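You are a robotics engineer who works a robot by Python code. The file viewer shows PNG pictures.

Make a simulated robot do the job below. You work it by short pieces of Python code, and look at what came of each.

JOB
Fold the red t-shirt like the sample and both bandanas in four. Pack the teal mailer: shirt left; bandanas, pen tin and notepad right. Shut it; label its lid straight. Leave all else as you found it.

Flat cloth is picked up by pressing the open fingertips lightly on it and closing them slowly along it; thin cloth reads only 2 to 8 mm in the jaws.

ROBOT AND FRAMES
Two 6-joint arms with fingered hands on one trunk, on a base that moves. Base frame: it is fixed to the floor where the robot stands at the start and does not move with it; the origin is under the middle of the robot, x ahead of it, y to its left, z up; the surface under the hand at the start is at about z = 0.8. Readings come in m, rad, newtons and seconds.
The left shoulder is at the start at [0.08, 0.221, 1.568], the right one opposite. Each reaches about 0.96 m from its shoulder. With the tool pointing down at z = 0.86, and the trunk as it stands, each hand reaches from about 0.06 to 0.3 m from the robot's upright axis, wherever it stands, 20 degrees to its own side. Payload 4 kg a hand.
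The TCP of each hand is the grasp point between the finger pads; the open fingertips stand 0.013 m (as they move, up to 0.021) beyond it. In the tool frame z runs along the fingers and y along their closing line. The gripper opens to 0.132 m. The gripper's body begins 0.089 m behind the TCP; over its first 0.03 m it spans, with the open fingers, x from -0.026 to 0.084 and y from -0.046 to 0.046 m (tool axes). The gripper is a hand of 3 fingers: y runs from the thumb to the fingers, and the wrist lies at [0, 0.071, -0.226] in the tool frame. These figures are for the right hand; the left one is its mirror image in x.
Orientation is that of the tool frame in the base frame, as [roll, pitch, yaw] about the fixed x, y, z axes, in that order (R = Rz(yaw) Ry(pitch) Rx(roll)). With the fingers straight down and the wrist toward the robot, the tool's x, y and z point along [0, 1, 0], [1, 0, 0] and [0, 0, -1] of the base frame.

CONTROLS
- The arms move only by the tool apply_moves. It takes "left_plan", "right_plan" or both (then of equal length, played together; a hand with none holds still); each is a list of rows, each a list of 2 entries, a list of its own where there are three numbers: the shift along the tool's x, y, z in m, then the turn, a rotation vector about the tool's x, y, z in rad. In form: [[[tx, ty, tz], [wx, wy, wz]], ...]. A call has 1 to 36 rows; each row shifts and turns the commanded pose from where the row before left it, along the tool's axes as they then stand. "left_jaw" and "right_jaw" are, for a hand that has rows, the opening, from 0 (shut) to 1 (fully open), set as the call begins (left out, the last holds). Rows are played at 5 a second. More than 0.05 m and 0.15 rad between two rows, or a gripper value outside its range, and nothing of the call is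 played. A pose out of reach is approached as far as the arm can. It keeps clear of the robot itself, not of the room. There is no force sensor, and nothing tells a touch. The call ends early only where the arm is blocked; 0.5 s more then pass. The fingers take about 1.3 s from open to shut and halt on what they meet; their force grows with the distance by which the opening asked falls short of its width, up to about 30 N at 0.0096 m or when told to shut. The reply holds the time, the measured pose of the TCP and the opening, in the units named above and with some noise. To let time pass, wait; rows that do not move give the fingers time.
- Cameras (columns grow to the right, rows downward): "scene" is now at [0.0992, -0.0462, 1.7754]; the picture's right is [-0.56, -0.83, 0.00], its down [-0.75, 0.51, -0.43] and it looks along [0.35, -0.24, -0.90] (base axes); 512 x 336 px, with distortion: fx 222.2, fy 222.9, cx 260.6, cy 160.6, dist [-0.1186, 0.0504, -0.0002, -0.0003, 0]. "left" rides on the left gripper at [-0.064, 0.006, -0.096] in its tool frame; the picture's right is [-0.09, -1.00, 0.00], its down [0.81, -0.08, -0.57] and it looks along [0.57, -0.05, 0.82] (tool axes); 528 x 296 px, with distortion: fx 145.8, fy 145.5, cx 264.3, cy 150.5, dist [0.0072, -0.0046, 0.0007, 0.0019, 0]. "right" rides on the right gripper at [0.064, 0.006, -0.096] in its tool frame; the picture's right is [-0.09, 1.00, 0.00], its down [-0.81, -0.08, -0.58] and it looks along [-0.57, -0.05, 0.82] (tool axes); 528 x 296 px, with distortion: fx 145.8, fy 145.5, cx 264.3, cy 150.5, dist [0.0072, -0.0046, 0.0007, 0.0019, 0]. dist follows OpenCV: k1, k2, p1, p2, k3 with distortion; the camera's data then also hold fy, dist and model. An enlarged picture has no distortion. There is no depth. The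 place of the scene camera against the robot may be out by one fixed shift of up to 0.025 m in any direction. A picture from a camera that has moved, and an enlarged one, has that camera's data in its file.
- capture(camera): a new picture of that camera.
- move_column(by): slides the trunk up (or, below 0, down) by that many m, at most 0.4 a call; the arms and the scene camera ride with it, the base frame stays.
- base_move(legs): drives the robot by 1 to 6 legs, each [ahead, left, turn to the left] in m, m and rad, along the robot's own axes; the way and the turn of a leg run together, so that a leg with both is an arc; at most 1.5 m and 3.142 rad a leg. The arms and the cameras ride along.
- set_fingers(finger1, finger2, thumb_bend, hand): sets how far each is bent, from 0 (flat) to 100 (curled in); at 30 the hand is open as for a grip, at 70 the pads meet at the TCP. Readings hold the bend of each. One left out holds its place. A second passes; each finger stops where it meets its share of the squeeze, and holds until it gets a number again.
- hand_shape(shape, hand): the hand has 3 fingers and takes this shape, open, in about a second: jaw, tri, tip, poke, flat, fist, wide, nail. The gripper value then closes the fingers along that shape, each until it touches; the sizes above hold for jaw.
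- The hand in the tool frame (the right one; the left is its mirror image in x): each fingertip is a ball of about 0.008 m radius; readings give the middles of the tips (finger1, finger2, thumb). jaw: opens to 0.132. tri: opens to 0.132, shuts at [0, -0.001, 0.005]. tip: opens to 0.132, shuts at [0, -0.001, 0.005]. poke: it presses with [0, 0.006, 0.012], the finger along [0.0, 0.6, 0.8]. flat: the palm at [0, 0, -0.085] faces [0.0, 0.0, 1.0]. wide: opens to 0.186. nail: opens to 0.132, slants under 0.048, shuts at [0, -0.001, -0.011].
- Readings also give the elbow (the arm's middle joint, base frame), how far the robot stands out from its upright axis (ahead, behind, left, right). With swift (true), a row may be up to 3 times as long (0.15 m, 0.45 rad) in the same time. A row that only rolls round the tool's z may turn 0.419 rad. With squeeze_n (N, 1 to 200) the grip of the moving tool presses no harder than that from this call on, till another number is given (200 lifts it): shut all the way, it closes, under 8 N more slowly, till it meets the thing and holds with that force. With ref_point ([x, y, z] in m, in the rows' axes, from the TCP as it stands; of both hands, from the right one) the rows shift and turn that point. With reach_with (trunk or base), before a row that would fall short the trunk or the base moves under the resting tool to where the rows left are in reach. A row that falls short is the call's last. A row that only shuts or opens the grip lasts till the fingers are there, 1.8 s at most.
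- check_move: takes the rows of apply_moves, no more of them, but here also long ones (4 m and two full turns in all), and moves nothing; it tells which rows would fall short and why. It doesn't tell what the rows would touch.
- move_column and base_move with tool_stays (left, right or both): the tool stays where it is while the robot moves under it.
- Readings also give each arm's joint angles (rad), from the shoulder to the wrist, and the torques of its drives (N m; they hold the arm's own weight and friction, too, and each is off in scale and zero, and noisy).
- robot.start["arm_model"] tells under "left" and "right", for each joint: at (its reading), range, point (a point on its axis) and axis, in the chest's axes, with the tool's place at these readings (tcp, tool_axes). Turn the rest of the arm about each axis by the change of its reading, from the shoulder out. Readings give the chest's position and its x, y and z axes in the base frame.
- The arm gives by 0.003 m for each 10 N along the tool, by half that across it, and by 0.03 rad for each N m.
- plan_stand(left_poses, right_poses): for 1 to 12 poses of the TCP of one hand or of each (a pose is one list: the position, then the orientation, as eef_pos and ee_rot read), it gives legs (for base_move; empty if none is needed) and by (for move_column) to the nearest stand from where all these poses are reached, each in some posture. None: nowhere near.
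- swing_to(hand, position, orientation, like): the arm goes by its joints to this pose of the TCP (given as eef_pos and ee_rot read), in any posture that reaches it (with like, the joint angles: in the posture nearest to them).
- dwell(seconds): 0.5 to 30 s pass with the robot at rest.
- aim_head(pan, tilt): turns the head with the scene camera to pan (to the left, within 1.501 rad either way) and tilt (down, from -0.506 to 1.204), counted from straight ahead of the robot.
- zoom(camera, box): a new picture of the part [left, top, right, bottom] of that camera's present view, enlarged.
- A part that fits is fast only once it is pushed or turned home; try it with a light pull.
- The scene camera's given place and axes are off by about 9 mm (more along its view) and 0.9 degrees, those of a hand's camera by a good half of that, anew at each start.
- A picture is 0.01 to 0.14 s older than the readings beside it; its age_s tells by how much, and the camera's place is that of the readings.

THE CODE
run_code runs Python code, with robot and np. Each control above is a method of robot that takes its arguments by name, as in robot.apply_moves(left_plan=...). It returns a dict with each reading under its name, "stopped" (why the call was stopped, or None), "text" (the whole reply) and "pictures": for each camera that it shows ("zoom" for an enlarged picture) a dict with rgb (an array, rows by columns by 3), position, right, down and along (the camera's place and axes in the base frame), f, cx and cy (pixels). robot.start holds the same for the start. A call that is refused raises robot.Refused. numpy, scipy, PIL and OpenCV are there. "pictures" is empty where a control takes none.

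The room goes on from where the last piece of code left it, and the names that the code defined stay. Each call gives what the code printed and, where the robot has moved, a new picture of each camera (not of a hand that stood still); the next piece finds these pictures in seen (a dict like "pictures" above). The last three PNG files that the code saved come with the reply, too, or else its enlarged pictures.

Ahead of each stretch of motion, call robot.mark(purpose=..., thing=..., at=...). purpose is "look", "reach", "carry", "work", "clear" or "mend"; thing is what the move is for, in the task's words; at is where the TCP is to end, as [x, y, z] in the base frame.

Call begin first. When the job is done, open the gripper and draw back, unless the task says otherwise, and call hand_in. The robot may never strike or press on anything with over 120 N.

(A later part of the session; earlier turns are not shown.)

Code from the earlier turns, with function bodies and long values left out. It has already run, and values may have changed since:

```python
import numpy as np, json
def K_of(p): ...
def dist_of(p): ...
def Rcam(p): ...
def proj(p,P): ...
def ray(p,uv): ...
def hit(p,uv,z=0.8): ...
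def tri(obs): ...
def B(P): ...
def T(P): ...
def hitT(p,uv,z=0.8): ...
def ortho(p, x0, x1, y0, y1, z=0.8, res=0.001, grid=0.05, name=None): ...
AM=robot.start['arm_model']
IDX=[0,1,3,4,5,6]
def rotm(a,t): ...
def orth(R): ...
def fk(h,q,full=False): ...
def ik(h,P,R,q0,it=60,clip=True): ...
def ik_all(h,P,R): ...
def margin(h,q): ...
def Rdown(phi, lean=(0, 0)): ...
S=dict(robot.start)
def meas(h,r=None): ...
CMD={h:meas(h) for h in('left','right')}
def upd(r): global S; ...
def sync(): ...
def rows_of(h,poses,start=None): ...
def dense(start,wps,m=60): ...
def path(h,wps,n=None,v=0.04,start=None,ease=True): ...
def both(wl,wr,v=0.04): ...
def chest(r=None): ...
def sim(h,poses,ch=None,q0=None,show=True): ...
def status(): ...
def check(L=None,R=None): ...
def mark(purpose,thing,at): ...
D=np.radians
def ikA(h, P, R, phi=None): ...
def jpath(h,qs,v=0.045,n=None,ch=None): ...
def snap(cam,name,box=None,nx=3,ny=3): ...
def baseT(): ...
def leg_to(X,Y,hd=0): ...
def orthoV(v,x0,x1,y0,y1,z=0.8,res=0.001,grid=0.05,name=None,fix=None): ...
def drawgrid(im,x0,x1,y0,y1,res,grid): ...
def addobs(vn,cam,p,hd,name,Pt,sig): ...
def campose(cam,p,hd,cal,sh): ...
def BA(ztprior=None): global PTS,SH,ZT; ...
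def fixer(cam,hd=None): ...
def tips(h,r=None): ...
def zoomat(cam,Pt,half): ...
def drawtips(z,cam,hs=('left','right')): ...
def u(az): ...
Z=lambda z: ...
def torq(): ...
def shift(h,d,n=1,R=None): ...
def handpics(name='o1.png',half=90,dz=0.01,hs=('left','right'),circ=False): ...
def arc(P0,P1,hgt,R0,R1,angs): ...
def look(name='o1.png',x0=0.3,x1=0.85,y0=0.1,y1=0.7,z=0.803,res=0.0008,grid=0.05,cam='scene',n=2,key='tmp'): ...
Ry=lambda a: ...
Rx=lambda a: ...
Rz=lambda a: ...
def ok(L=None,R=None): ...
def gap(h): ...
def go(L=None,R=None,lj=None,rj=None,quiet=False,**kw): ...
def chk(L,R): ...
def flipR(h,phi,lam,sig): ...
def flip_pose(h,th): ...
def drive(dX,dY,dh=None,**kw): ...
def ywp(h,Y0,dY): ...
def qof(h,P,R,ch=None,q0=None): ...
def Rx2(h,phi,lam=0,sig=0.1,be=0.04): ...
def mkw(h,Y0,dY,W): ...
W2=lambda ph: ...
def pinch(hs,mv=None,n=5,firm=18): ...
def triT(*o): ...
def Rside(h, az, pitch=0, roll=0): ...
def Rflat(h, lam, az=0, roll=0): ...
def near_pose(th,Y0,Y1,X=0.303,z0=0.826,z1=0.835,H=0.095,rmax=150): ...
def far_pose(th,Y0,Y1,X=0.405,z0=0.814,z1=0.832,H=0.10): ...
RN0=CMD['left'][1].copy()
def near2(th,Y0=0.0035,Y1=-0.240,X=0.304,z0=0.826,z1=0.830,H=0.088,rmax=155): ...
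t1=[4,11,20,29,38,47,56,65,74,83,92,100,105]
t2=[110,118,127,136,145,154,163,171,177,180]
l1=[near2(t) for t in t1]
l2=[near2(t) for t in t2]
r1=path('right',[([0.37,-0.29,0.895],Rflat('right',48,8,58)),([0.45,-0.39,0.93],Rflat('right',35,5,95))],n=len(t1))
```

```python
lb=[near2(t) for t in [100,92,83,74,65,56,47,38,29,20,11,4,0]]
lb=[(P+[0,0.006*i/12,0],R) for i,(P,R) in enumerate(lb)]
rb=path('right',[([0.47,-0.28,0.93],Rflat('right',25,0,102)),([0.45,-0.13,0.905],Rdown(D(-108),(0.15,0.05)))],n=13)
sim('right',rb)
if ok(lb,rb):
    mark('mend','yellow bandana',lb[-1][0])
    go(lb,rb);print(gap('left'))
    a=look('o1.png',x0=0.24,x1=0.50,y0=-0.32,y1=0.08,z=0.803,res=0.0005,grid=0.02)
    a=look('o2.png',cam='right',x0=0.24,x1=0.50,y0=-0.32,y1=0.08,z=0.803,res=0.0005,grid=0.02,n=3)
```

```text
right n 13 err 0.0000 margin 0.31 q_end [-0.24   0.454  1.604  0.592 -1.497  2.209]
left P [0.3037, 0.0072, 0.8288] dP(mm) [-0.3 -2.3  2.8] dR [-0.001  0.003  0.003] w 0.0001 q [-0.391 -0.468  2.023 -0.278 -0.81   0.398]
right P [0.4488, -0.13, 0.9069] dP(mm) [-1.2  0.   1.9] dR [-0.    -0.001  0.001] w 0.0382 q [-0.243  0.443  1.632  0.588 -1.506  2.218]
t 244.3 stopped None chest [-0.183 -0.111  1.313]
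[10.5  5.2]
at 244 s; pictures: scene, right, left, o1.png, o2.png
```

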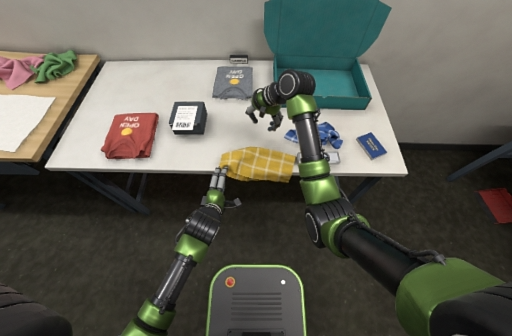

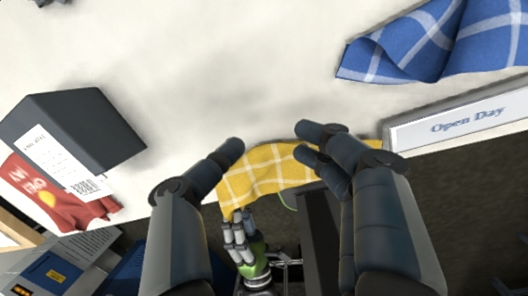

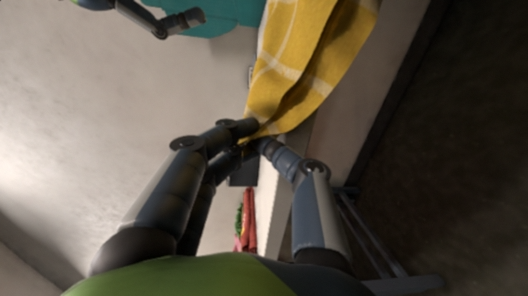

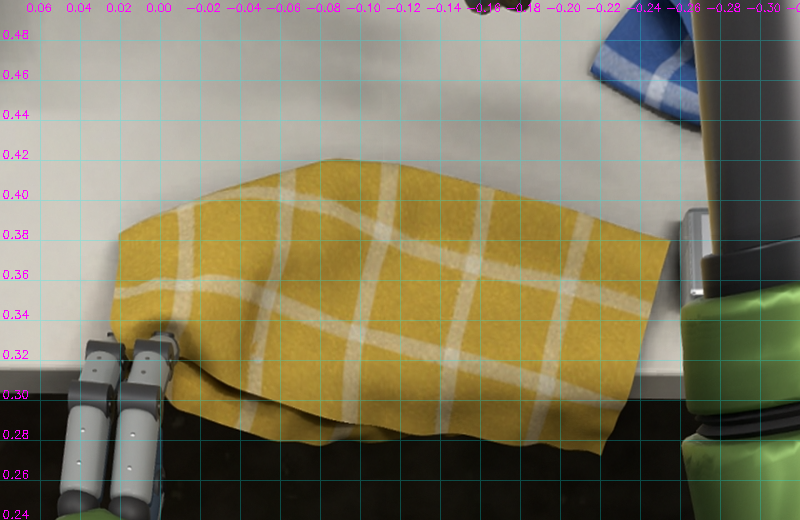

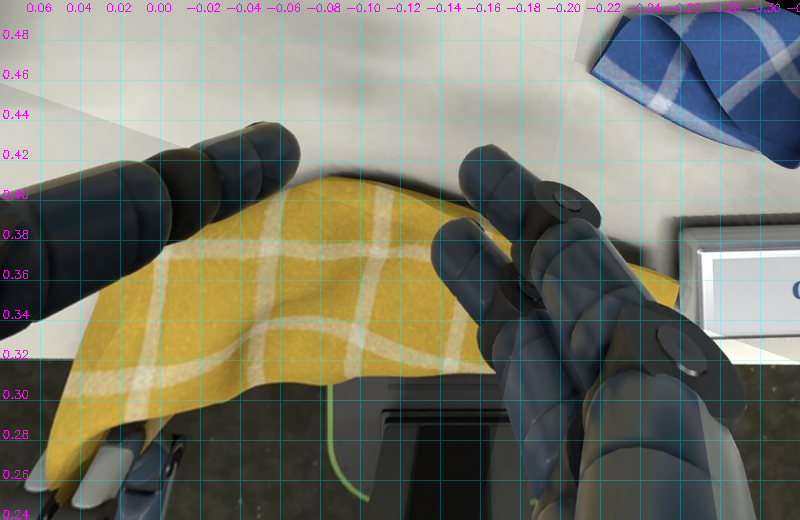

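```python
def Rnear(roll,az=0,pitch=0):
    # left hand level, fingers forward; roll 0: fingers above; 90: fingers on the right, camera below
    return Rz(-D(az))@rotm([0,1,0],D(pitch))@rotm([1,0,0],D(roll))@Rflat('left',90)
PL,RL=CMD['left']
mark('mend','yellow bandana',[0.37,-0.09,1.10])
wl=[(PL+[0.012,-0.01,0.04],Rnear(20,10,5)),([0.355,-0.06,0.95],Rnear(60,16,3)),([0.37,-0.09,1.02],Rnear(90,18,0))]
wr=[([0.47,-0.24,0.92],Rflat('right',25,0,100)),([0.48,-0.30,0.93],Rflat('right',32,5,95))]
pl,pr=both(wl,wr,v=0.035);sim('left',pl);sim('right',pr)
if ok(pl,pr):
    go(pl,pr,lj=0,squeeze_n=25,quiet=True)
    upd(robot.move_column(by=0.085));sync();status();print(gap('left'))
    upd(robot.dwell(seconds=0.5))
    Z1=zoomat('scene',np.array([0.39,-0.09,0.98]),50)
    Z2=zoomat('right',np.array([0.39,-0.09,0.97]),110)
    Z3=zoomat('left',np.array([0.42,-0.09,1.02]),170)
```

```text
left n 15 err 0.0000 margin 0.46 q_end [-0.69  -0.158  2.083 -1.384 -1.107 -0.4  ]
right n 15 err 0.0000 margin 0.39 q_end [ 0.109  0.338  1.779  0.801 -1.619  1.509]
left P [0.3689, -0.0923, 1.1034] dP(mm) [0. 0. 0.] dR [0. 0. 0.] w 0.0001 q [-0.696 -0.166  2.087 -1.393 -1.112 -0.389]
right P [0.4799, -0.3013, 1.015] dP(mm) [0. 0. 0.] dR [0. 0. 0.] w 0.0382 q [ 0.108  0.33   1.796  0.799 -1.623  1.515]
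t 250.1 stopped None chest [-0.182 -0.112  1.399]
[10.5  6.3]
at 252 s; pictures: scene, right, left, 735_zoom.png, 737_zoom.png, 739_zoom.png
```

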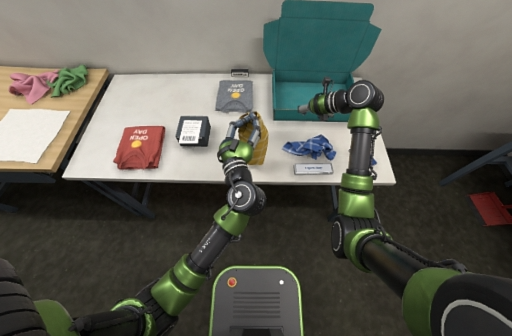

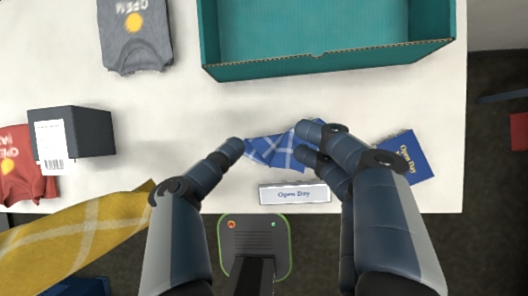

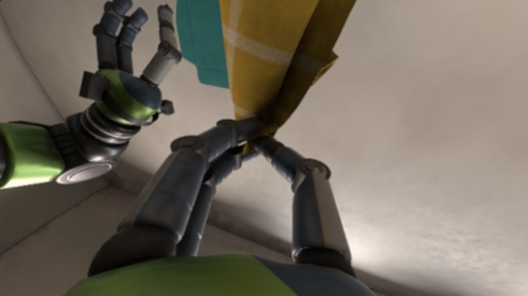

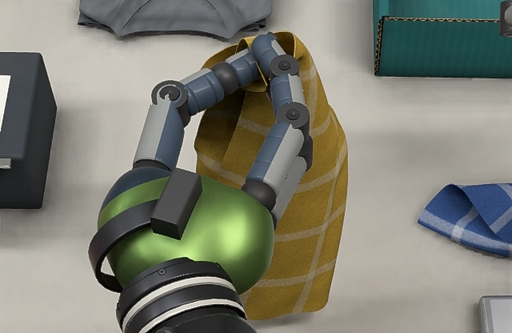

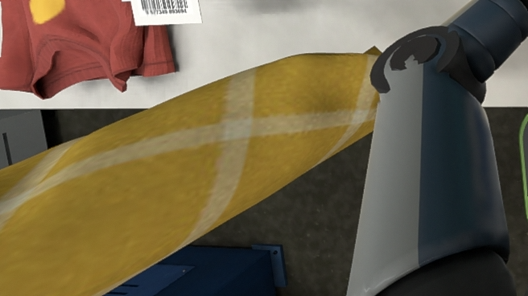

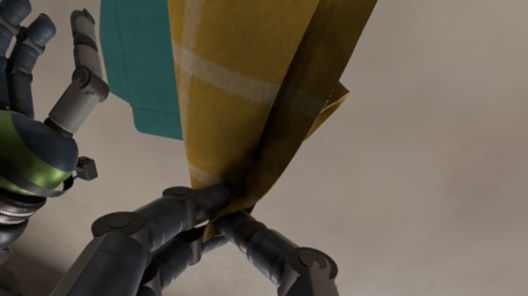

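```python
f=fixer('left')(Z3);o=T(f['position']);d=T(ray(f,(347,93))[0])
pts=np.array([o+d*t for t in np.arange(0.08,0.22,0.02)]);print(pts)
Z1=zoomat('scene',np.array([0.39,-0.07,1.02]),36);print(proj(fixer('scene')(Z1),B(pts)))
Z2=robot.zoom(camera='right',box=[0,150,260,296])['pictures']['zoom']
Z4=robot.zoom(camera='left',box=[200,0,420,130])['pictures']['zoom']
```

```text
[[ 0.353 -0.049  1.04 ]
 [ 0.373 -0.047  1.04 ]
 [ 0.393 -0.045  1.04 ]
 [ 0.413 -0.044  1.04 ]
 [ 0.433 -0.042  1.04 ]
 [ 0.452 -0.04   1.04 ]
 [ 0.472 -0.039  1.04 ]
 [ 0.492 -0.037  1.04 ]]
[[209.165 209.387]
 [207.969 172.485]
 [206.807 136.636]
 [205.678 101.794]
 [204.58   67.919]
 [203.512  34.971]
 [202.473   2.911]
 [201.462 -28.295]]
at 254 s; pictures: 742_zoom.png, 743_zoom.png, 744_zoom.png
```

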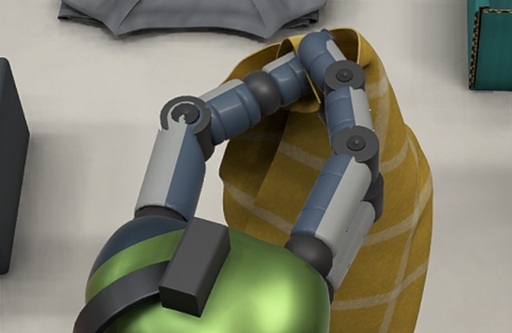

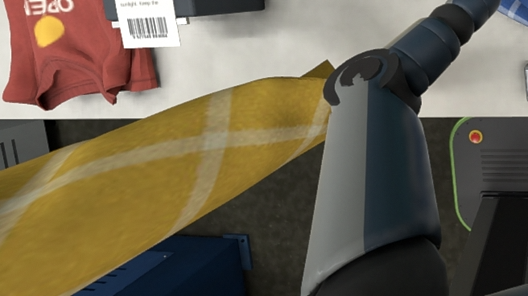

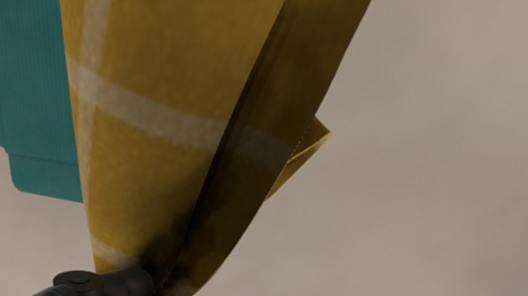

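```python
wl=[([0.40,-0.06,1.15],Rnear(45,16,8)),([0.43,-0.03,1.195],Rflat('left',74,15,5))]
wr=[([0.40,-0.27,1.02],Rside('right',25,30)),([0.35,-0.20,1.01],Rside('right',45,10))]
pl,pr=both(wl,wr,v=0.04);sim('left',pl);sim('right',pr)
if ok(pl,pr):
    mark('mend','yellow bandana',pl[-1][0])
    go(pl,pr);print(gap('left'))
    import time;time.sleep(2.5)
    Z1=zoomat('scene',np.array([0.43,-0.06,0.98]),40)
    Z2=zoomat('right',np.array([0.43,-0.05,0.97]),90)
```

```text
left n 13 err 0.0000 margin 0.01 q_end [-0.237  0.299  2.295  0.077 -2.     0.077]
right n 13 err 0.0000 margin 0.28 q_end [ 0.215 -0.064  1.819  1.464 -1.726  0.281]
left P [0.4309, -0.031, 1.194] dP(mm) [ 0.9 -1.  -1. ] dR [ 0.     0.005 -0.003] w 0.0001 q [-0.232  0.3    2.304  0.084 -2.011  0.073]
right P [0.3497, -0.1998, 1.0111] dP(mm) [-0.3  0.2  1.1] dR [ 0.004 -0.003 -0.003] w 0.0381 q [ 0.209 -0.073  1.836  1.464 -1.717  0.283]
t 256.9 stopped None chest [-0.182 -0.112  1.4  ]
[9.4 4.1]
at 259 s; pictures: scene, right, left, 748_zoom.png, 750_zoom.png
```

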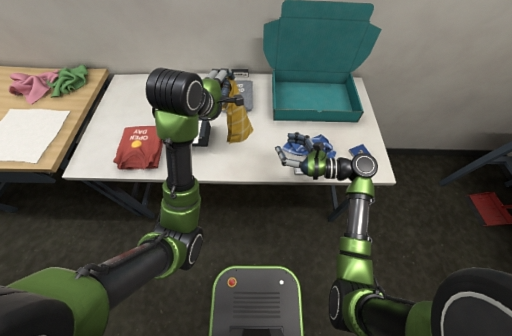

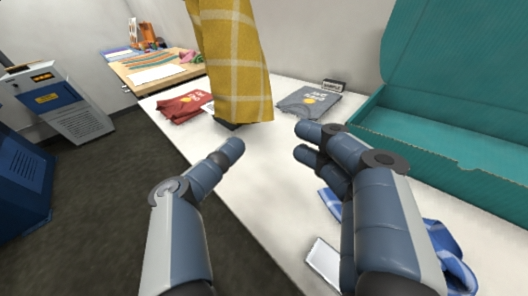

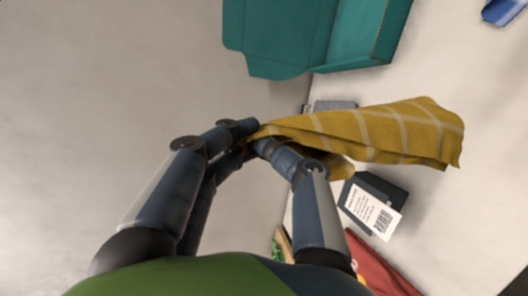

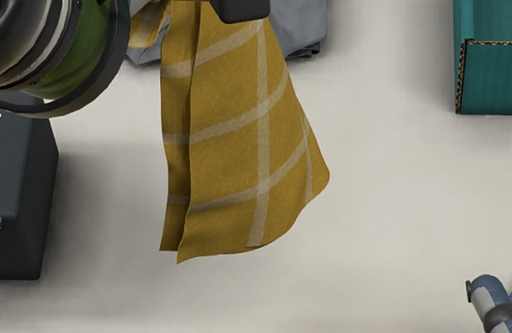

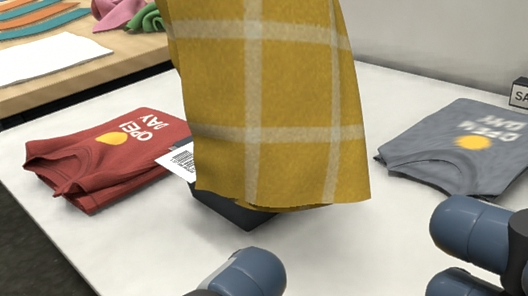

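```python
cA=triT(('scene',Z1,(177,263)),('right',Z2,(196,189)))
b1=triT(('scene',Z1,(256,247)),('right',Z2,(252,206)))
b2=triT(('scene',Z1,(329,178)),('right',Z2,(370,199)))
s1=triT(('scene',Z1,(189,207)),('right',Z2,(188,129)))
Z3=zoomat('left',cA+[0.02,-0.02,0.02],60)
```

```text
[ 0.392 -0.015  0.948] [array([-0. , -1.6]), array([-0.7,  1.2])]
[ 0.404 -0.058  0.946] [array([ 0.1, -1.4]), array([-0.7,  1.1])]
[ 0.465 -0.098  0.932] [array([ 1. , -3.9]), array([-2.4,  2.8])]
[ 0.397 -0.025  0.99 ] [array([-0.1,  0.9]), array([ 0.4, -0.7])]
at 259 s; pictures: 753_zoom.png
```

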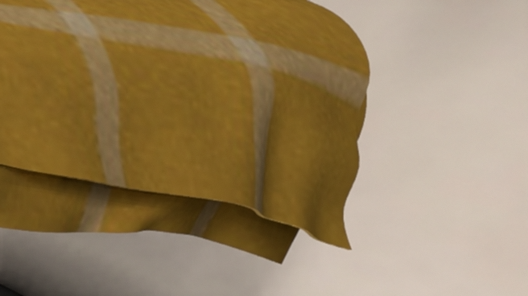

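```python
wl=[([0.44,-0.025,1.19],Rflat('left',68,20,50)),([0.45,-0.02,1.185],Rflat('left',55,22,100))]
pl=path('left',wl,v=0.04);sim('left',pl)
if ok(pl,None):
    go(pl,None);print(gap('left'))
    time.sleep(3)
    Z1=zoomat('scene',np.array([0.45,-0.04,0.99]),40)
    Z2=zoomat('right',np.array([0.45,-0.03,0.97]),90)
```

```text
left n 13 err 0.0029 margin 0.00 q_end [ 0.013  0.345  2.126  1.019 -1.601  1.506]
left P [0.4496, -0.0196, 1.1864] dP(mm) [-0.4  0.4  1.4] dR [ 0.003  0.002 -0.001] w 0.0001 q [ 0.017  0.349  2.138  1.023 -1.611  1.517]
right P [0.3503, -0.1999, 1.0116] dP(mm) [0.3 0.1 1.6] dR [ 0.003 -0.004 -0.003] w 0.0381 q [ 0.209 -0.072  1.836  1.464 -1.719  0.284]
t 261.9 stopped None chest [-0.182 -0.112  1.4  ]
[9.4 4.1]
at 263 s; pictures: scene, left, 757_zoom.png, 759_zoom.png
```

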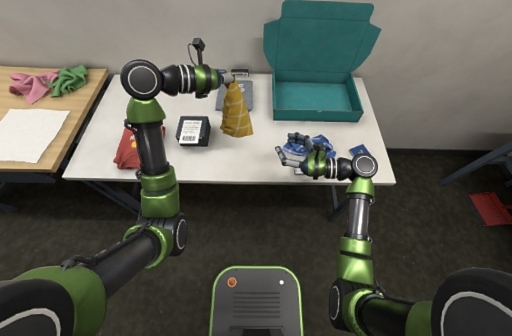

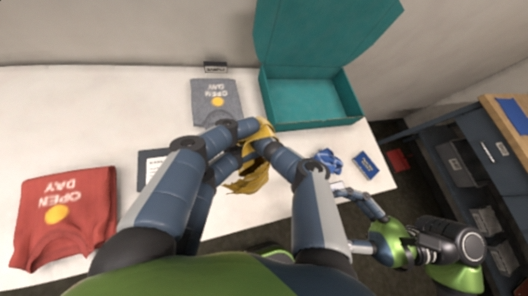

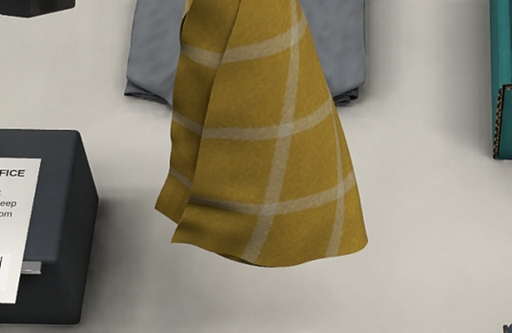

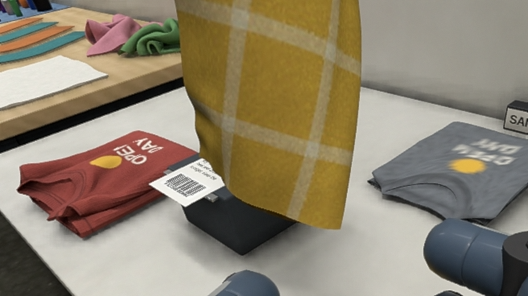

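```python
Za=zoomat('left',meas('left')[0]-Z(0.04),95)
Zb=zoomat('scene',meas('left')[0]-Z(0.07),38)
Zc=robot.zoom(camera='right',box=[150,0,350,120])['pictures']['zoom']
```

```text
at 263 s; pictures: 762_zoom.png, 764_zoom.png, 765_zoom.png
```

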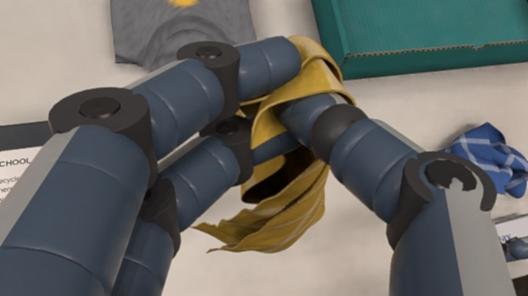

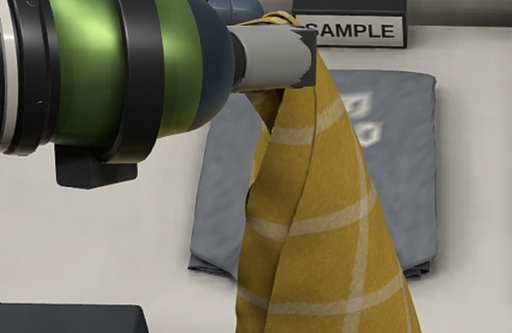

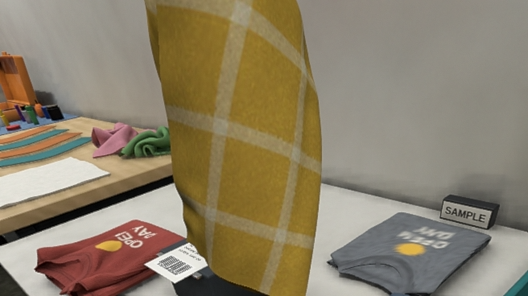

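```python
P1=np.array([0.44,-0.05,1.16])
pl=path('left',[(P1,Rnear(-70,24,6))],v=0.04)
pl+=[(P1,Rnear(r_,24,6)) for r_ in np.linspace(-70,135,13)[1:]]
print(sim('left',pl)[::2,IDX])
if ok(pl,None):
    go(pl,None);print(gap('left'))
    time.sleep(3)
    Z1=zoomat('scene',np.array([0.45,-0.06,1.02]),50)
    Z2=robot.zoom(camera='right',box=[150,0,400,160])['pictures']['zoom']
```

```text
left n 19 err 0.0000 margin 0.33 q_end [-0.344 -0.075  2.084 -1.517 -0.403 -0.942]
[[ 0.007  0.322  2.136  1.013 -1.586  1.438]
 [-0.011  0.229  2.156  1.002 -1.518  1.139]
 [-0.023  0.146  2.145  1.008 -1.442  0.808]
 [-0.028  0.101  2.121  1.023 -1.392  0.575]
 [-0.095  0.14   2.185  0.621 -1.581  0.255]
 [-0.201  0.143  2.231  0.169 -1.621 -0.129]
 [-0.313  0.105  2.239 -0.273 -1.477 -0.501]
 [-0.39   0.04   2.208 -0.661 -1.184 -0.789]
 [-0.403 -0.029  2.149 -1.024 -0.809 -0.968]
 [-0.344 -0.075  2.084 -1.517 -0.403 -0.942]]
left P [0.4412, -0.0504, 1.1609] dP(mm) [ 1.2 -0.4  0.9] dR [ 0.005  0.001 -0.005] w 0.0001 q [-0.337 -0.075  2.094 -1.487 -0.393 -0.97 ]
right P [0.3504, -0.2, 1.0116] dP(mm) [0.4 0.  1.6] dR [ 0.004 -0.003 -0.003] w 0.0381 q [ 0.209 -0.072  1.834  1.464 -1.719  0.284]
t 267.3 stopped None chest [-0.184 -0.112  1.398]
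[9.1 4.8]
at 271 s; pictures: scene, left, 769_zoom.png, 770_zoom.png
```

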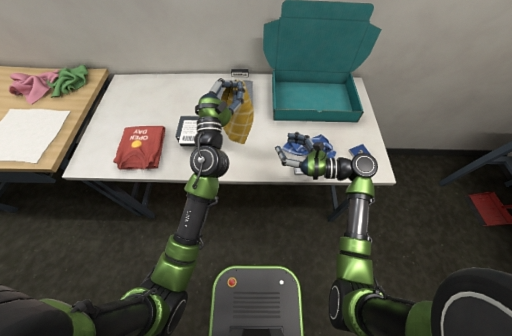

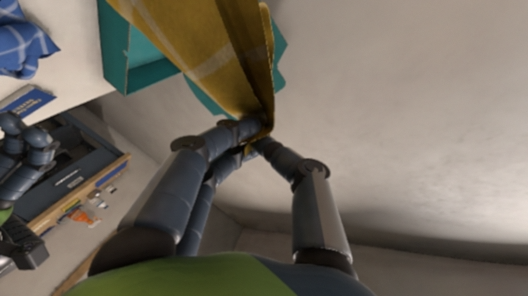

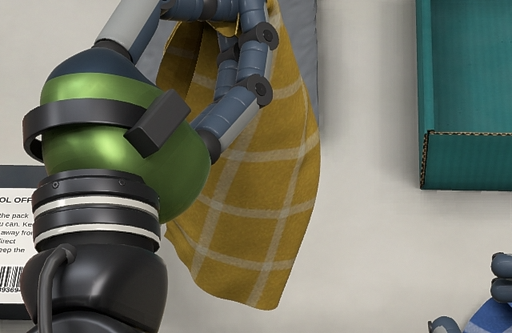

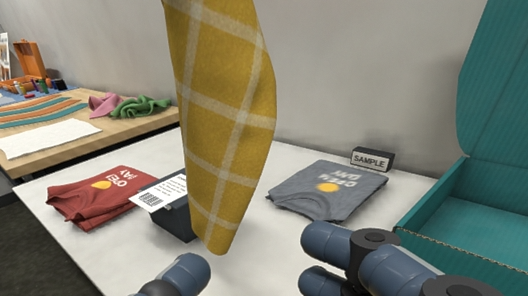

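```python
import inspect
print(status())
```

```text
left P [0.4412, -0.0504, 1.1609] dP(mm) [ 1.2 -0.4  0.9] dR [ 0.005  0.001 -0.005] w 0.0001 q [-0.337 -0.075  2.094 -1.487 -0.393 -0.97 ]
right P [0.3504, -0.2, 1.0116] dP(mm) [0.4 0.  1.6] dR [ 0.004 -0.003 -0.003] w 0.0381 q [ 0.209 -0.072  1.834  1.464 -1.719  0.284]
t 267.3 stopped None chest [-0.184 -0.112  1.398]
None
at 271 s; pictures: none, as the robot has not moved
```

```python
from PIL import Image
import cv2
ps=robot.capture(camera='scene')['pictures']['scene']
pr=robot.capture(camera='right')['pictures']['right']
pl=robot.capture(camera='left')['pictures']['left']
Image.fromarray(cv2.resize(ps['rgb'],None,fx=2,fy=2,interpolation=cv2.INTER_CUBIC)).save('o1.png')
Image.fromarray(cv2.resize(pr['rgb'],None,fx=2,fy=2,interpolation=cv2.INTER_CUBIC)).save('o2.png')
Image.fromarray(cv2.resize(pl['rgb'],None,fx=2,fy=2,interpolation=cv2.INTER_CUBIC)).save('o3.png')
```

```text
at 271 s; pictures: o1.png, o2.png, o3.png
```

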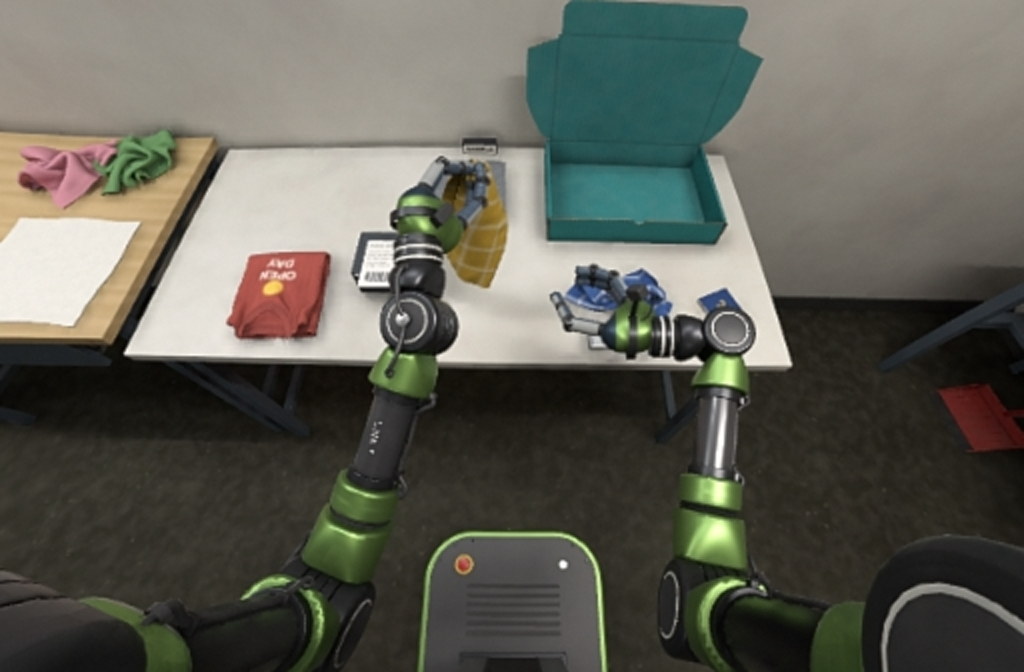

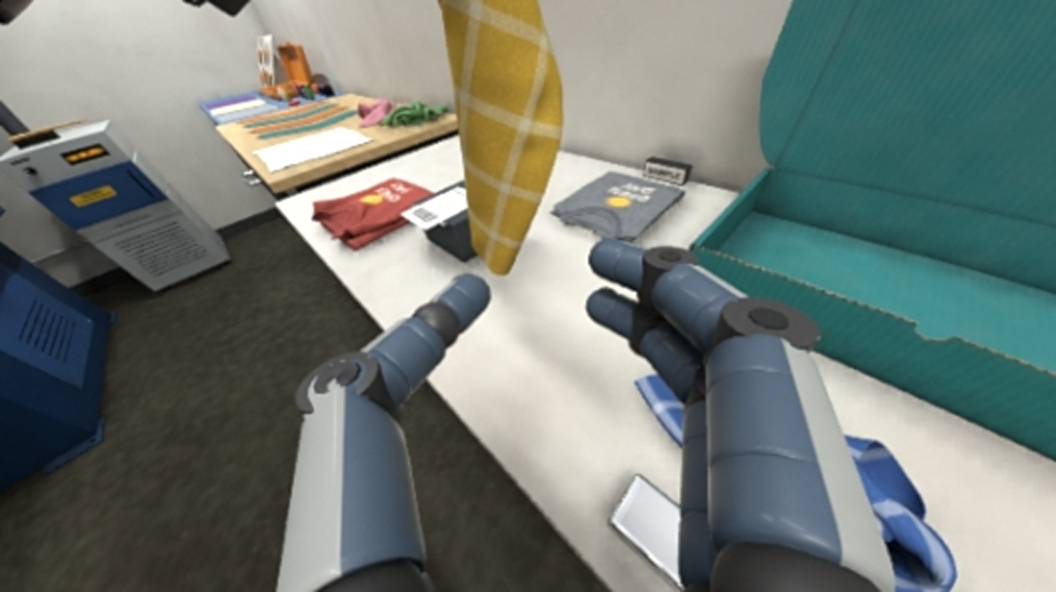

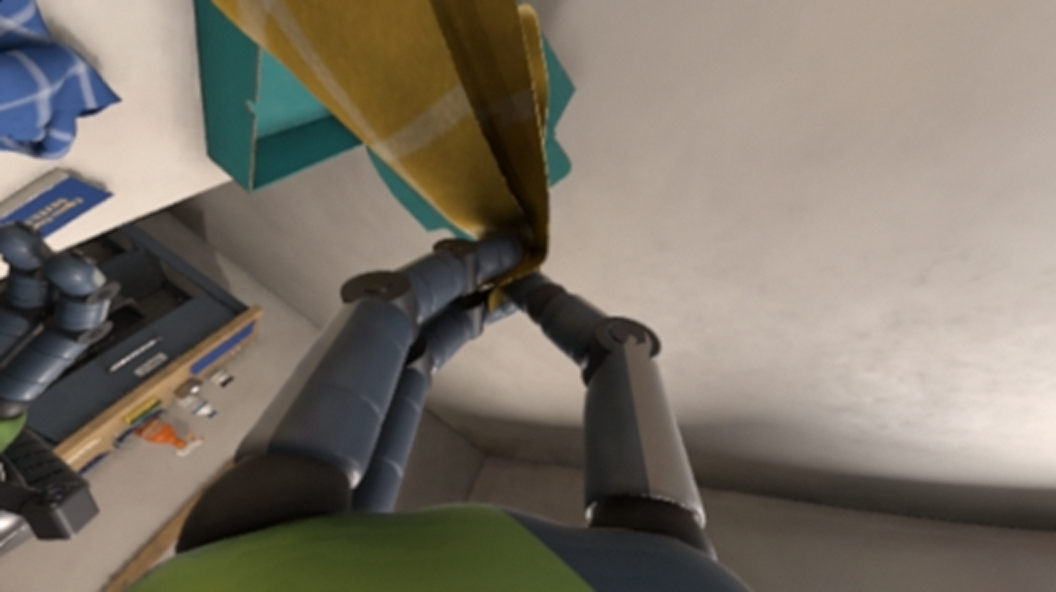

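```python
zs=zoomat('scene',np.array([0.46,-0.05,1.0]),60)
zr=robot.zoom(camera='right',box=[170,0,350,150])['pictures']['zoom']
zl=robot.zoom(camera='left',box=[90,0,340,160])['pictures']['zoom']
for z,n in ((zs,'o1.png'),(zr,'o2.png'),(zl,'o3.png')):
    print(z['rgb'].shape)
    Image.fromarray(cv2.resize(z['rgb'],None,fx=2,fy=2,interpolation=cv2.INTER_CUBIC)).save(n)
print(tips('left'),gap('left'))
print(robot.start['arm_model']['left'].keys() if isinstance(robot.start['arm_model']['left'],dict) else '')
print(IDX)
```

```text
(333, 512, 3)
(296, 528, 3)
(296, 528, 3)
[[ 0.447 -0.048  1.148]
 [ 0.445 -0.062  1.168]
 [ 0.445 -0.049  1.163]] [9.1 4.8]
dict_keys(['at', 'range', 'point', 'axis', 'slides', 'tcp', 'tool_axes'])
[0, 1, 3, 4, 5, 6]
at 271 s; pictures: o1.png, o2.png, o3.png
```

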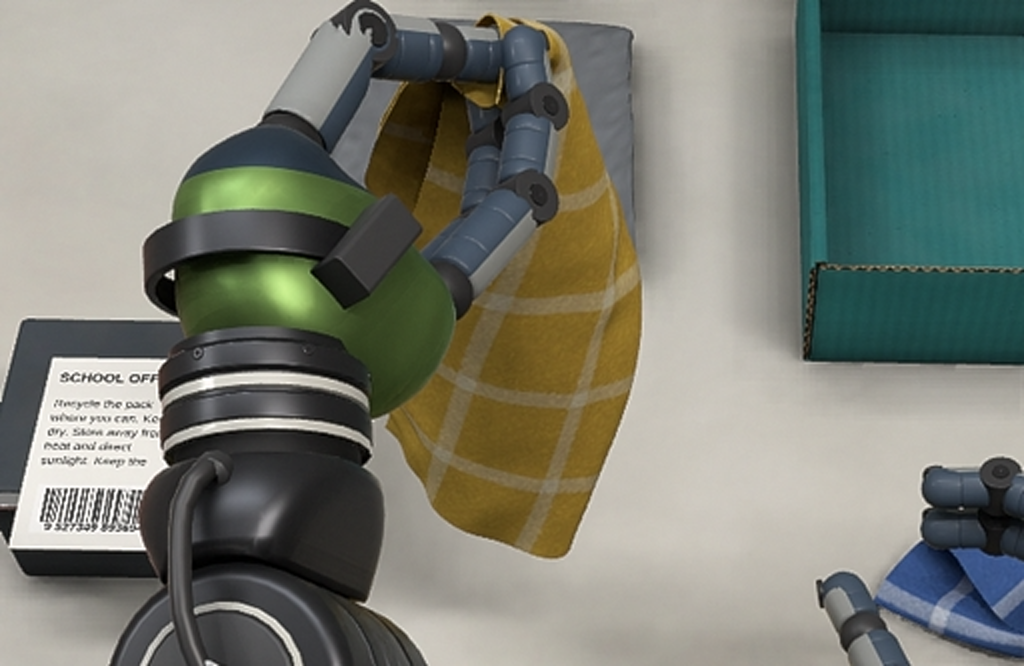

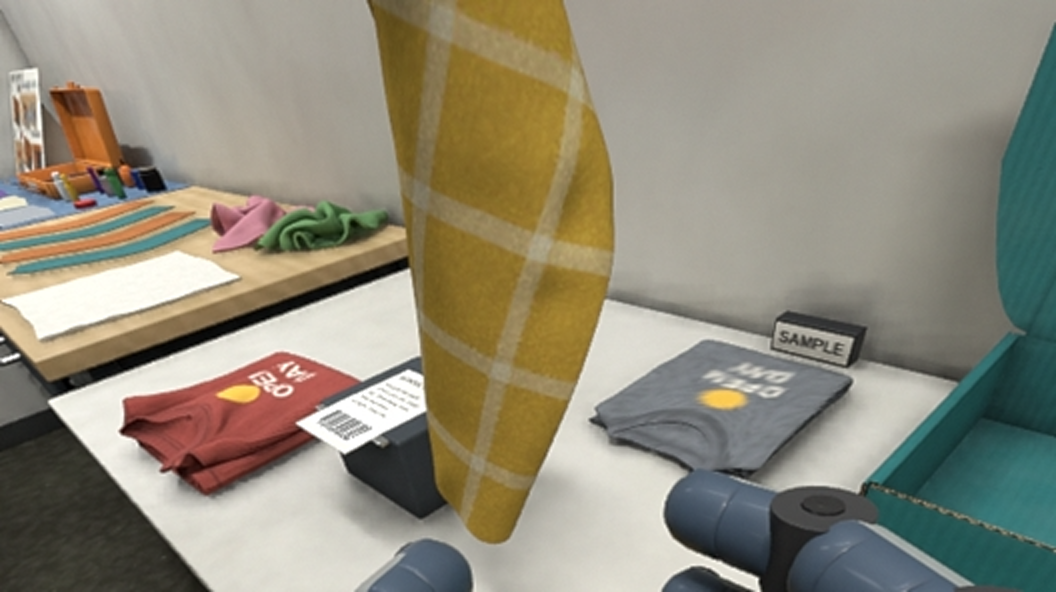

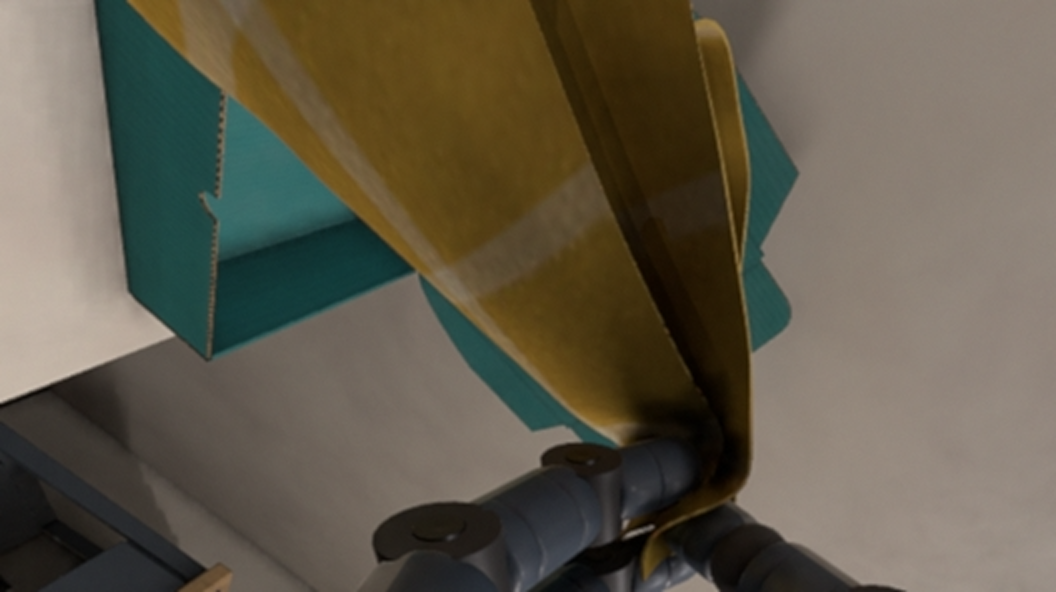

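```python
def t2(a,b): return triT(('scene',zs,(a[0]/2,a[1]/2)),('right',zr,(b[0]/2,b[1]/2)))
Bc=t2((560,555),(495,541))
c1=t2((555,487),(480,465));c2=t2((588,410),(497,378));c3=t2((612,290),(540,248));e3=t2((640,278),(610,262))
o2=t2((463,398),(425,325));o3=t2((480,318),(413,188))
for a,b in((c2,o2),(c3,o3)):
    d=b-a;print(np.round(d,3),np.linalg.norm(d),np.degrees(np.arctan2(d[1],d[0])))
print(AM['left']['range'])
```

```text
[ 0.431 -0.062  0.895] [array([ 0.1, -2.5]), array([-1.1,  1.8])]
[ 0.432 -0.062  0.943] [array([ 0.1, -1.1]), array([-0.6,  0.8])]
[ 0.438 -0.078  0.988] [array([ 0.2, -0.8]), array([-0.6,  0.7])]
[ 0.462 -0.088  1.032] [array([-0.6,  1.2]), array([ 1.1, -1.2])]
[ 0.482 -0.101  1.021] [array([ 1.5, -2.5]), array([-2.5,  2.3])]
[ 0.44  -0.028  0.997] [array([ 1. , -3.8]), array([-2.2,  2.9])]
[ 0.439 -0.04   1.048] [array([ 2.2, -5.5]), array([-3.9,  5.1])]
[0.002 0.05  0.009] 0.0511265075068029 88.27797363920757
[-0.023  0.048  0.016] 0.05516293492805238 115.28746095807168
[[-1.8675, 1.8675], [-1.15192, 2.16421], [0.0, 0.0], [0.03491, 2.56563], [-2.86234, 2.86234], [-2.00713, 2.00713], [-3.00197, 3.00197]]
at 271 s; pictures: none, as the robot has not moved
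```

```python
C0,Rc0=chest();print(C0,Rc0.round(3))
def scan(Lk,Rk,xs,ys,zs,top=6):
    out=[]
    for x in xs:
        for y in ys:
            for z in zs:
                ch=(np.array([x,y,z]),Rc0);m=9;e=0;qs=[]
                for h,K in(('left',Lk),('right',Rk)):
                    if not K:continue
                    q=np.array(S[h+'_joint angles'])
                    for P,R in K:
                        q,ee=ik(h,Rc0.T@(np.array(P)-ch[0]),Rc0.T@R,q,it=30);e=max(e,ee);m=min(m,margin(h,q))
                out.append((round(m-50*e,3),x,y,z))
    out.sort(reverse=True);print(out[:top]);return out
Lk=[(np.array([0.60,-0.12,1.075]),Rnear(140,50,15)),(np.array([0.48,-0.07,0.95]),Rnear(150,50,28)),(np.array([0.37,-0.02,0.84]),Rnear(160,50,40)),(np.array([0.48,-0.02,0.92]),Rnear(90,60,50)),(np.array([0.55,-0.02,0.89]),Rnear(45,70,55)),(np.array([0.59,-0.015,0.82]),Rnear(10,75,62))]
Rk=[(np.array([0.45,-0.15,1.0]),Rdown(D(-60),(0.3,0.3))),(np.array([0.49,-0.01,0.813]),Rdown(D(-50),(0,0.1))),(np.array([0.55,-0.07,0.86]),Rdown(D(-95),(0,0.1))),(np.array([0.59,-0.125,0.82]),Rdown(D(-135),(0,0.1)))]
o=scan(Lk,Rk,[-0.18,-0.1,-0.05,0,0.05],[-0.2,-0.11,-0.03,0.05],[1.2,1.3,1.4])
ch=(np.array(o[0][1:]),Rc0)
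print(sim('left',Lk,ch)[:,IDX].round(2));print(sim('right',Rk,ch)[:,IDX].round(2))
```

```text
[-0.184 -0.112  1.398] [[ 1.    -0.001  0.002]
 [ 0.001  1.    -0.   ]
 [-0.002  0.     1.   ]]
[(np.float64(-1.418), -0.05, -0.03, 1.4), (np.float64(-1.826), 0, -0.03, 1.4), (np.float64(-4.193), -0.05, 0.05, 1.4), (np.float64(-4.674), 0.05, -0.03, 1.3), (np.float64(-5.077), 0, 0.05, 1.4), (np.float64(-5.225), -0.18, 0.05, 1.2)]
left n 6 err 0.0000 margin 0.45 q_end [-0.302  0.541  1.004 -0.231 -1.559 -1.149]
[[-0.4   0.12  1.7  -0.79  0.04 -1.64]
 [-0.38 -0.21  1.82 -1.07  0.19 -1.6 ]
 [-0.32 -0.45  1.8  -1.07  0.37 -1.85]
 [-0.37 -0.08  1.97 -0.23 -0.97 -1.95]
 [-0.32  0.25  1.59 -0.23 -1.43 -1.56]
 [-0.3   0.54  1.   -0.23 -1.56 -1.15]]
right n 4 err 0.0284 margin 0.00 q_end [-0.099  0.378  1.224  0.582 -1.069  2.338]
[[ 0.07  0.15  2.03  1.06 -2.01  1.43]
 [-0.31  0.44  1.11  0.75 -1.78  1.23]
 [-0.16  0.4   1.3   0.77 -1.49  1.85]
 [-0.1   0.38  1.22  0.58 -1.07  2.34]]
at 271 s; pictures: none, as the robot has not moved
```

```python
Rk=[(np.array([0.49,-0.01,0.813]),Rdown(D(-50),(0.1,0.15))),(np.array([0.55,-0.07,0.86]),Rdown(D(-95),(0,0.1))),(np.array([0.59,-0.125,0.82]),Rdown(D(-135),(0,0.1)))]
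o=scan(Lk,Rk,[-0.1,-0.05,0,0.05],[-0.2,-0.11,-0.03,0.05],[1.3,1.35,1.4,1.45],top=12)
for b in ([0,-0.11,1.4],[-0.03,-0.08,1.4]):
    ch=(np.array(b),Rc0)
    print(sim('left',Lk,ch)[:,IDX].round(2));print(sim('right',Rk,ch)[:,IDX].round(2))
```

```text
[(np.float64(0.277), -0.05, -0.03, 1.4), (np.float64(0.246), 0, -0.03, 1.4), (np.float64(0.228), 0.05, 0.05, 1.45), (np.float64(0.176), 0, 0.05, 1.45), (np.float64(0.128), 0, 0.05, 1.4), (np.float64(0.12), 0.05, 0.05, 1.4), (np.float64(0.091), 0.05, -0.03, 1.35), (np.float64(0.025), 0, 0.05, 1.35), (np.float64(0.018), 0.05, 0.05, 1.35), (np.float64(0.007), -0.05, 0.05, 1.35), (np.float64(-0.0), 0.05, -0.03, 1.3), (np.float64(-0.895), -0.05, 0.05, 1.3)]
left n 6 err 0.1955 margin 0.00 q_end [-0.149  0.31   1.439 -2.862  1.723  1.796]
[[-0.24 -0.07  1.92 -1.54  0.18 -0.85]
 [-0.13 -0.4   1.97 -1.25  0.43 -1.4 ]
 [ 0.12 -0.59  1.88 -1.33  0.81 -1.68]
 [-0.14 -0.27  2.17 -2.86  0.95  0.93]
 [-0.14  0.07  1.88 -2.86  1.5   1.4 ]
 [-0.15  0.31  1.44 -2.86  1.72  1.8 ]]
right n 3 err 0.0000 margin 0.39 q_end [-0.276  0.276  1.374  0.47  -1.021  2.542]
[[-0.49  0.31  1.3   0.77 -1.62  1.33]
 [-0.34  0.32  1.42  0.73 -1.4   2.  ]
 [-0.28  0.28  1.37  0.47 -1.02  2.54]]
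left n 6 err 0.1954 margin 0.00 q_end [-0.196  0.417  1.281 -2.862  1.684  1.855]
[[-0.3   0.03  1.81 -1.47  0.12 -0.93]
 [-0.23 -0.3   1.9  -1.24  0.33 -1.42]
 [-0.08 -0.52  1.84 -1.25  0.61 -1.71]
 [-0.21 -0.18  2.1  -2.86  0.98  1.01]
 [-0.2   0.16  1.78 -2.86  1.5   1.45]
 [-0.2   0.42  1.28 -2.86  1.68  1.85]]
right n 3 err 0.0000 margin 0.35 q_end [-0.202  0.341  1.28   0.522 -1.031  2.45 ]
[[-0.41  0.36  1.23  0.77 -1.66  1.26]
 [-0.27  0.37  1.34  0.75 -1.43  1.93]
 [-0.2   0.34  1.28  0.52 -1.03  2.45]]
at 271 s; pictures: none, as the robot has not moved
```

```python
ch=(np.array([-0.03,-0.07,1.4]),Rc0)
for P in ([0.60,-0.12,1.075],[0.48,-0.07,0.95],[0.37,-0.02,0.845]):
    print(P)
    for ro in (100,120,140):
        for az in (35,55):
            print(ro,az,[qof('left',P,Rnear(ro,az,pi),ch,q0=np.array([-0.3,0,0,1.8,-1.0,-0.6,-1.2]))[3:].round(2).tolist() for pi in (5,25,45)])
```

```text
[0.6, -0.12, 1.075]
100 35 [[-1.27, -0.65, -0.59], [-0.81, -0.95, -1.27], [-0.67, -1.32, -1.65]]
100 55 [[-0.26, -0.24, -1.51], [-0.16, -0.72, -1.84], [-0.24, -1.15, -2.02]]
120 35 [[-1.72, -0.51, -0.44], [-0.88, -0.68, -1.46], [-0.6, -1.07, -1.93]]
120 55 [[-0.57, 0.06, -1.46], [0.09, -0.46, -2.33], [-0.05, -0.93, -2.4]]
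140 35 [[-2.32, -0.43, -0.14], [-0.88, -0.39, -1.71], [-0.42, -0.83, -2.3]]
140 55 [[-0.57, 0.35, -1.72], [0.79, -0.35, -3.24], [0.27, -0.79, -2.89]]
[0.48, -0.07, 0.95]
100 35 [[-1.76, -0.71, 0.02], [-1.12, -0.79, -0.83], [-0.78, -1.13, -1.39]]
100 55 [[-2.94, -0.15, 1.18], [-0.24, -0.36, -1.74], [-0.3, -0.85, -1.92]]
120 35 [[-2.19, -0.73, 0.13], [-1.42, -0.58, -0.82], [-0.81, -0.85, -1.62]]
120 55 [[-3.31, -0.43, 1.27], [0.68, -0.12, -2.91], [-0.06, -0.6, -2.39]]
140 35 [[-2.62, -0.76, 0.22], [-1.91, -0.37, -0.63], [-0.71, -0.56, -1.96]]
140 55 [[-3.51, -0.7, 1.19], [-1.22, 0.32, -1.28], [0.49, -0.49, -3.14]]
[0.37, -0.02, 0.845]
100 35 [[-2.0, -0.99, 0.46], [-1.51, -0.84, -0.24], [-1.02, -0.98, -0.96]]
100 55 [[-3.29, -0.55, 1.51], [0.3, 0.06, -2.28], [-0.49, -0.48, -1.68]]
120 35 [[-2.32, -1.08, 0.41], [-1.91, -0.76, -0.19], [-1.22, -0.73, -1.06]]
120 55 [[-3.4, -0.84, 1.33], [-0.55, 0.36, -1.72], [0.04, -0.2, -2.48]]
140 35 [[-2.67, -1.16, 0.36], [-2.41, -0.67, -0.04], [-1.47, -0.43, -1.11]]
140 55 [[-3.56, -1.12, 1.16], [-0.78, 0.67, -1.8], [-1.73, 0.32, -0.99]]
at 271 s; pictures: none, as the robot has not moved
```

```python
mark('carry','yellow bandana',[0.618,-0.127,1.08])
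drive(0.143,0.04)
status()
Rw=Rdown(D(-55),(0.35,0.4))
L,R=both([(np.array([0.618,-0.127,1.085]),Rnear(125,45,32))],[(np.array([0.44,-0.24,0.96]),Rw)],v=0.02)
sim('left',L);sim('right',R)
if ok(L,R):
    go(L,R)
    upd(robot.dwell(seconds=1.0))
    zs=zoomat('scene',np.array([0.6,-0.1,0.95]),70)
    Image.fromarray(cv2.resize(zs['rgb'],None,fx=2,fy=2,interpolation=cv2.INTER_CUBIC)).save('o1.png')
```

```text
base [-0.044 -0.072  0.006] None
left P [0.5824, -0.0103, 1.1624] dP(mm) [ 1.2 -0.4  0.9] dR [0. 0. 0.] w 0.0001 q [-0.337 -0.075  2.094 -1.491 -0.394 -0.963]
right P [0.4907, -0.1602, 1.0119] dP(mm) [0.4 0.  1.6] dR [0. 0. 0.] w 0.0381 q [ 0.209 -0.072  1.834  1.464 -1.719  0.284]
t 273.1 stopped None chest [-0.043 -0.073  1.398]
left n 14 err 0.0000 margin 0.48 q_end [-0.403  0.195  1.877 -0.302 -0.62  -2.105]
right n 14 err 0.0519 margin 0.00 q_end [ 0.244  0.065  1.97   1.103 -2.007  1.115]
right hand would fall short: row 11, 12, 13 (row 11: joint 5 at its end (1 is at the shoulder); short by 0.01 m and 0.07 rad; the last pose is in reach with the trunk moved by 0.1 m; with reach_with the robot looks for a place from which the rows are in reach)
left fingertips at the last pose, as now bent (base frame): [[0.442, -0.453, 1.071], [0.433, -0.466, 1.09], [0.443, -0.458, 1.085]]
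right fingertips at the last pose, as now bent (base frame): [[0.244, -0.473, 0.959], [0.223, -0.472, 0.946], [0.23, -0.417, 0.961]]
at 274 s; pictures: scene, right, left
```

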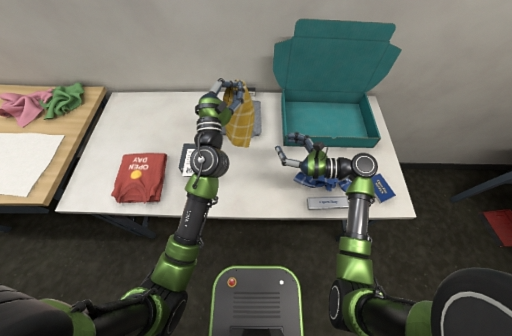

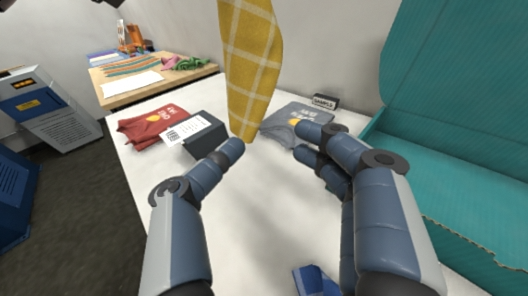

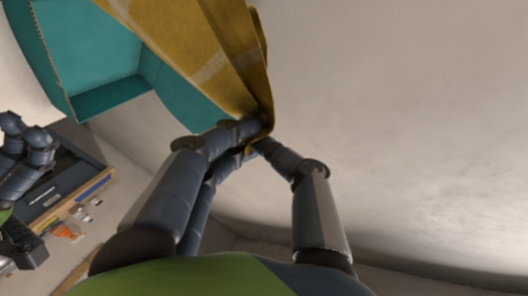

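```python
for P,Rw in (([0.49,-0.21,0.93],Rside('right',45,35)),([0.49,-0.21,0.93],Rside('right',40,40)),([0.49,-0.21,0.92],Rside('right',35,45))):
    print(qof('right',P,Rw).round(2))
L,R=both([(np.array([0.618,-0.127,1.085]),Rnear(125,45,32))],[(np.array([0.49,-0.22,0.93]),Rside('right',40,35))],v=0.02)
sim('left',L);sim('right',R)
if ok(L,R):
    go(L,R)
    upd(robot.dwell(seconds=1.0))
    zs=zoomat('scene',np.array([0.6,-0.1,0.95]),70)
    Image.fromarray(cv2.resize(zs['rgb'],None,fx=2,fy=2,interpolation=cv2.INTER_CUBIC)).save('o1.png')
```

```text
[ 0.26  0.02  1.76  1.16 -1.9   0.5 ]
[ 0.22  0.    1.82  1.1  -1.85  0.64]
[ 0.18 -0.01  1.85  1.03 -1.79  0.76]
left n 10 err 0.0000 margin 0.49 q_end [-0.403  0.195  1.877 -0.302 -0.62  -2.105]
right n 10 err 0.0000 margin 0.17 q_end [ 0.275 -0.014  1.798  1.153 -1.841  0.534]
left P [0.6192, -0.1281, 1.0851] dP(mm) [ 1.2 -1.1  0.1] dR [ 0.003 -0.001  0.002] w 0.0001 q [-0.407  0.19   1.89  -0.311 -0.625 -2.1  ]
right P [0.4918, -0.2188, 0.9308] dP(mm) [1.8 1.2 0.8] dR [-0.003  0.003 -0.001] w 0.0381 q [ 0.269 -0.024  1.82   1.152 -1.84   0.546]
t 280.3 stopped None chest [-0.041 -0.073  1.399]
at 282 s; pictures: scene, right, left, o1.png
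```

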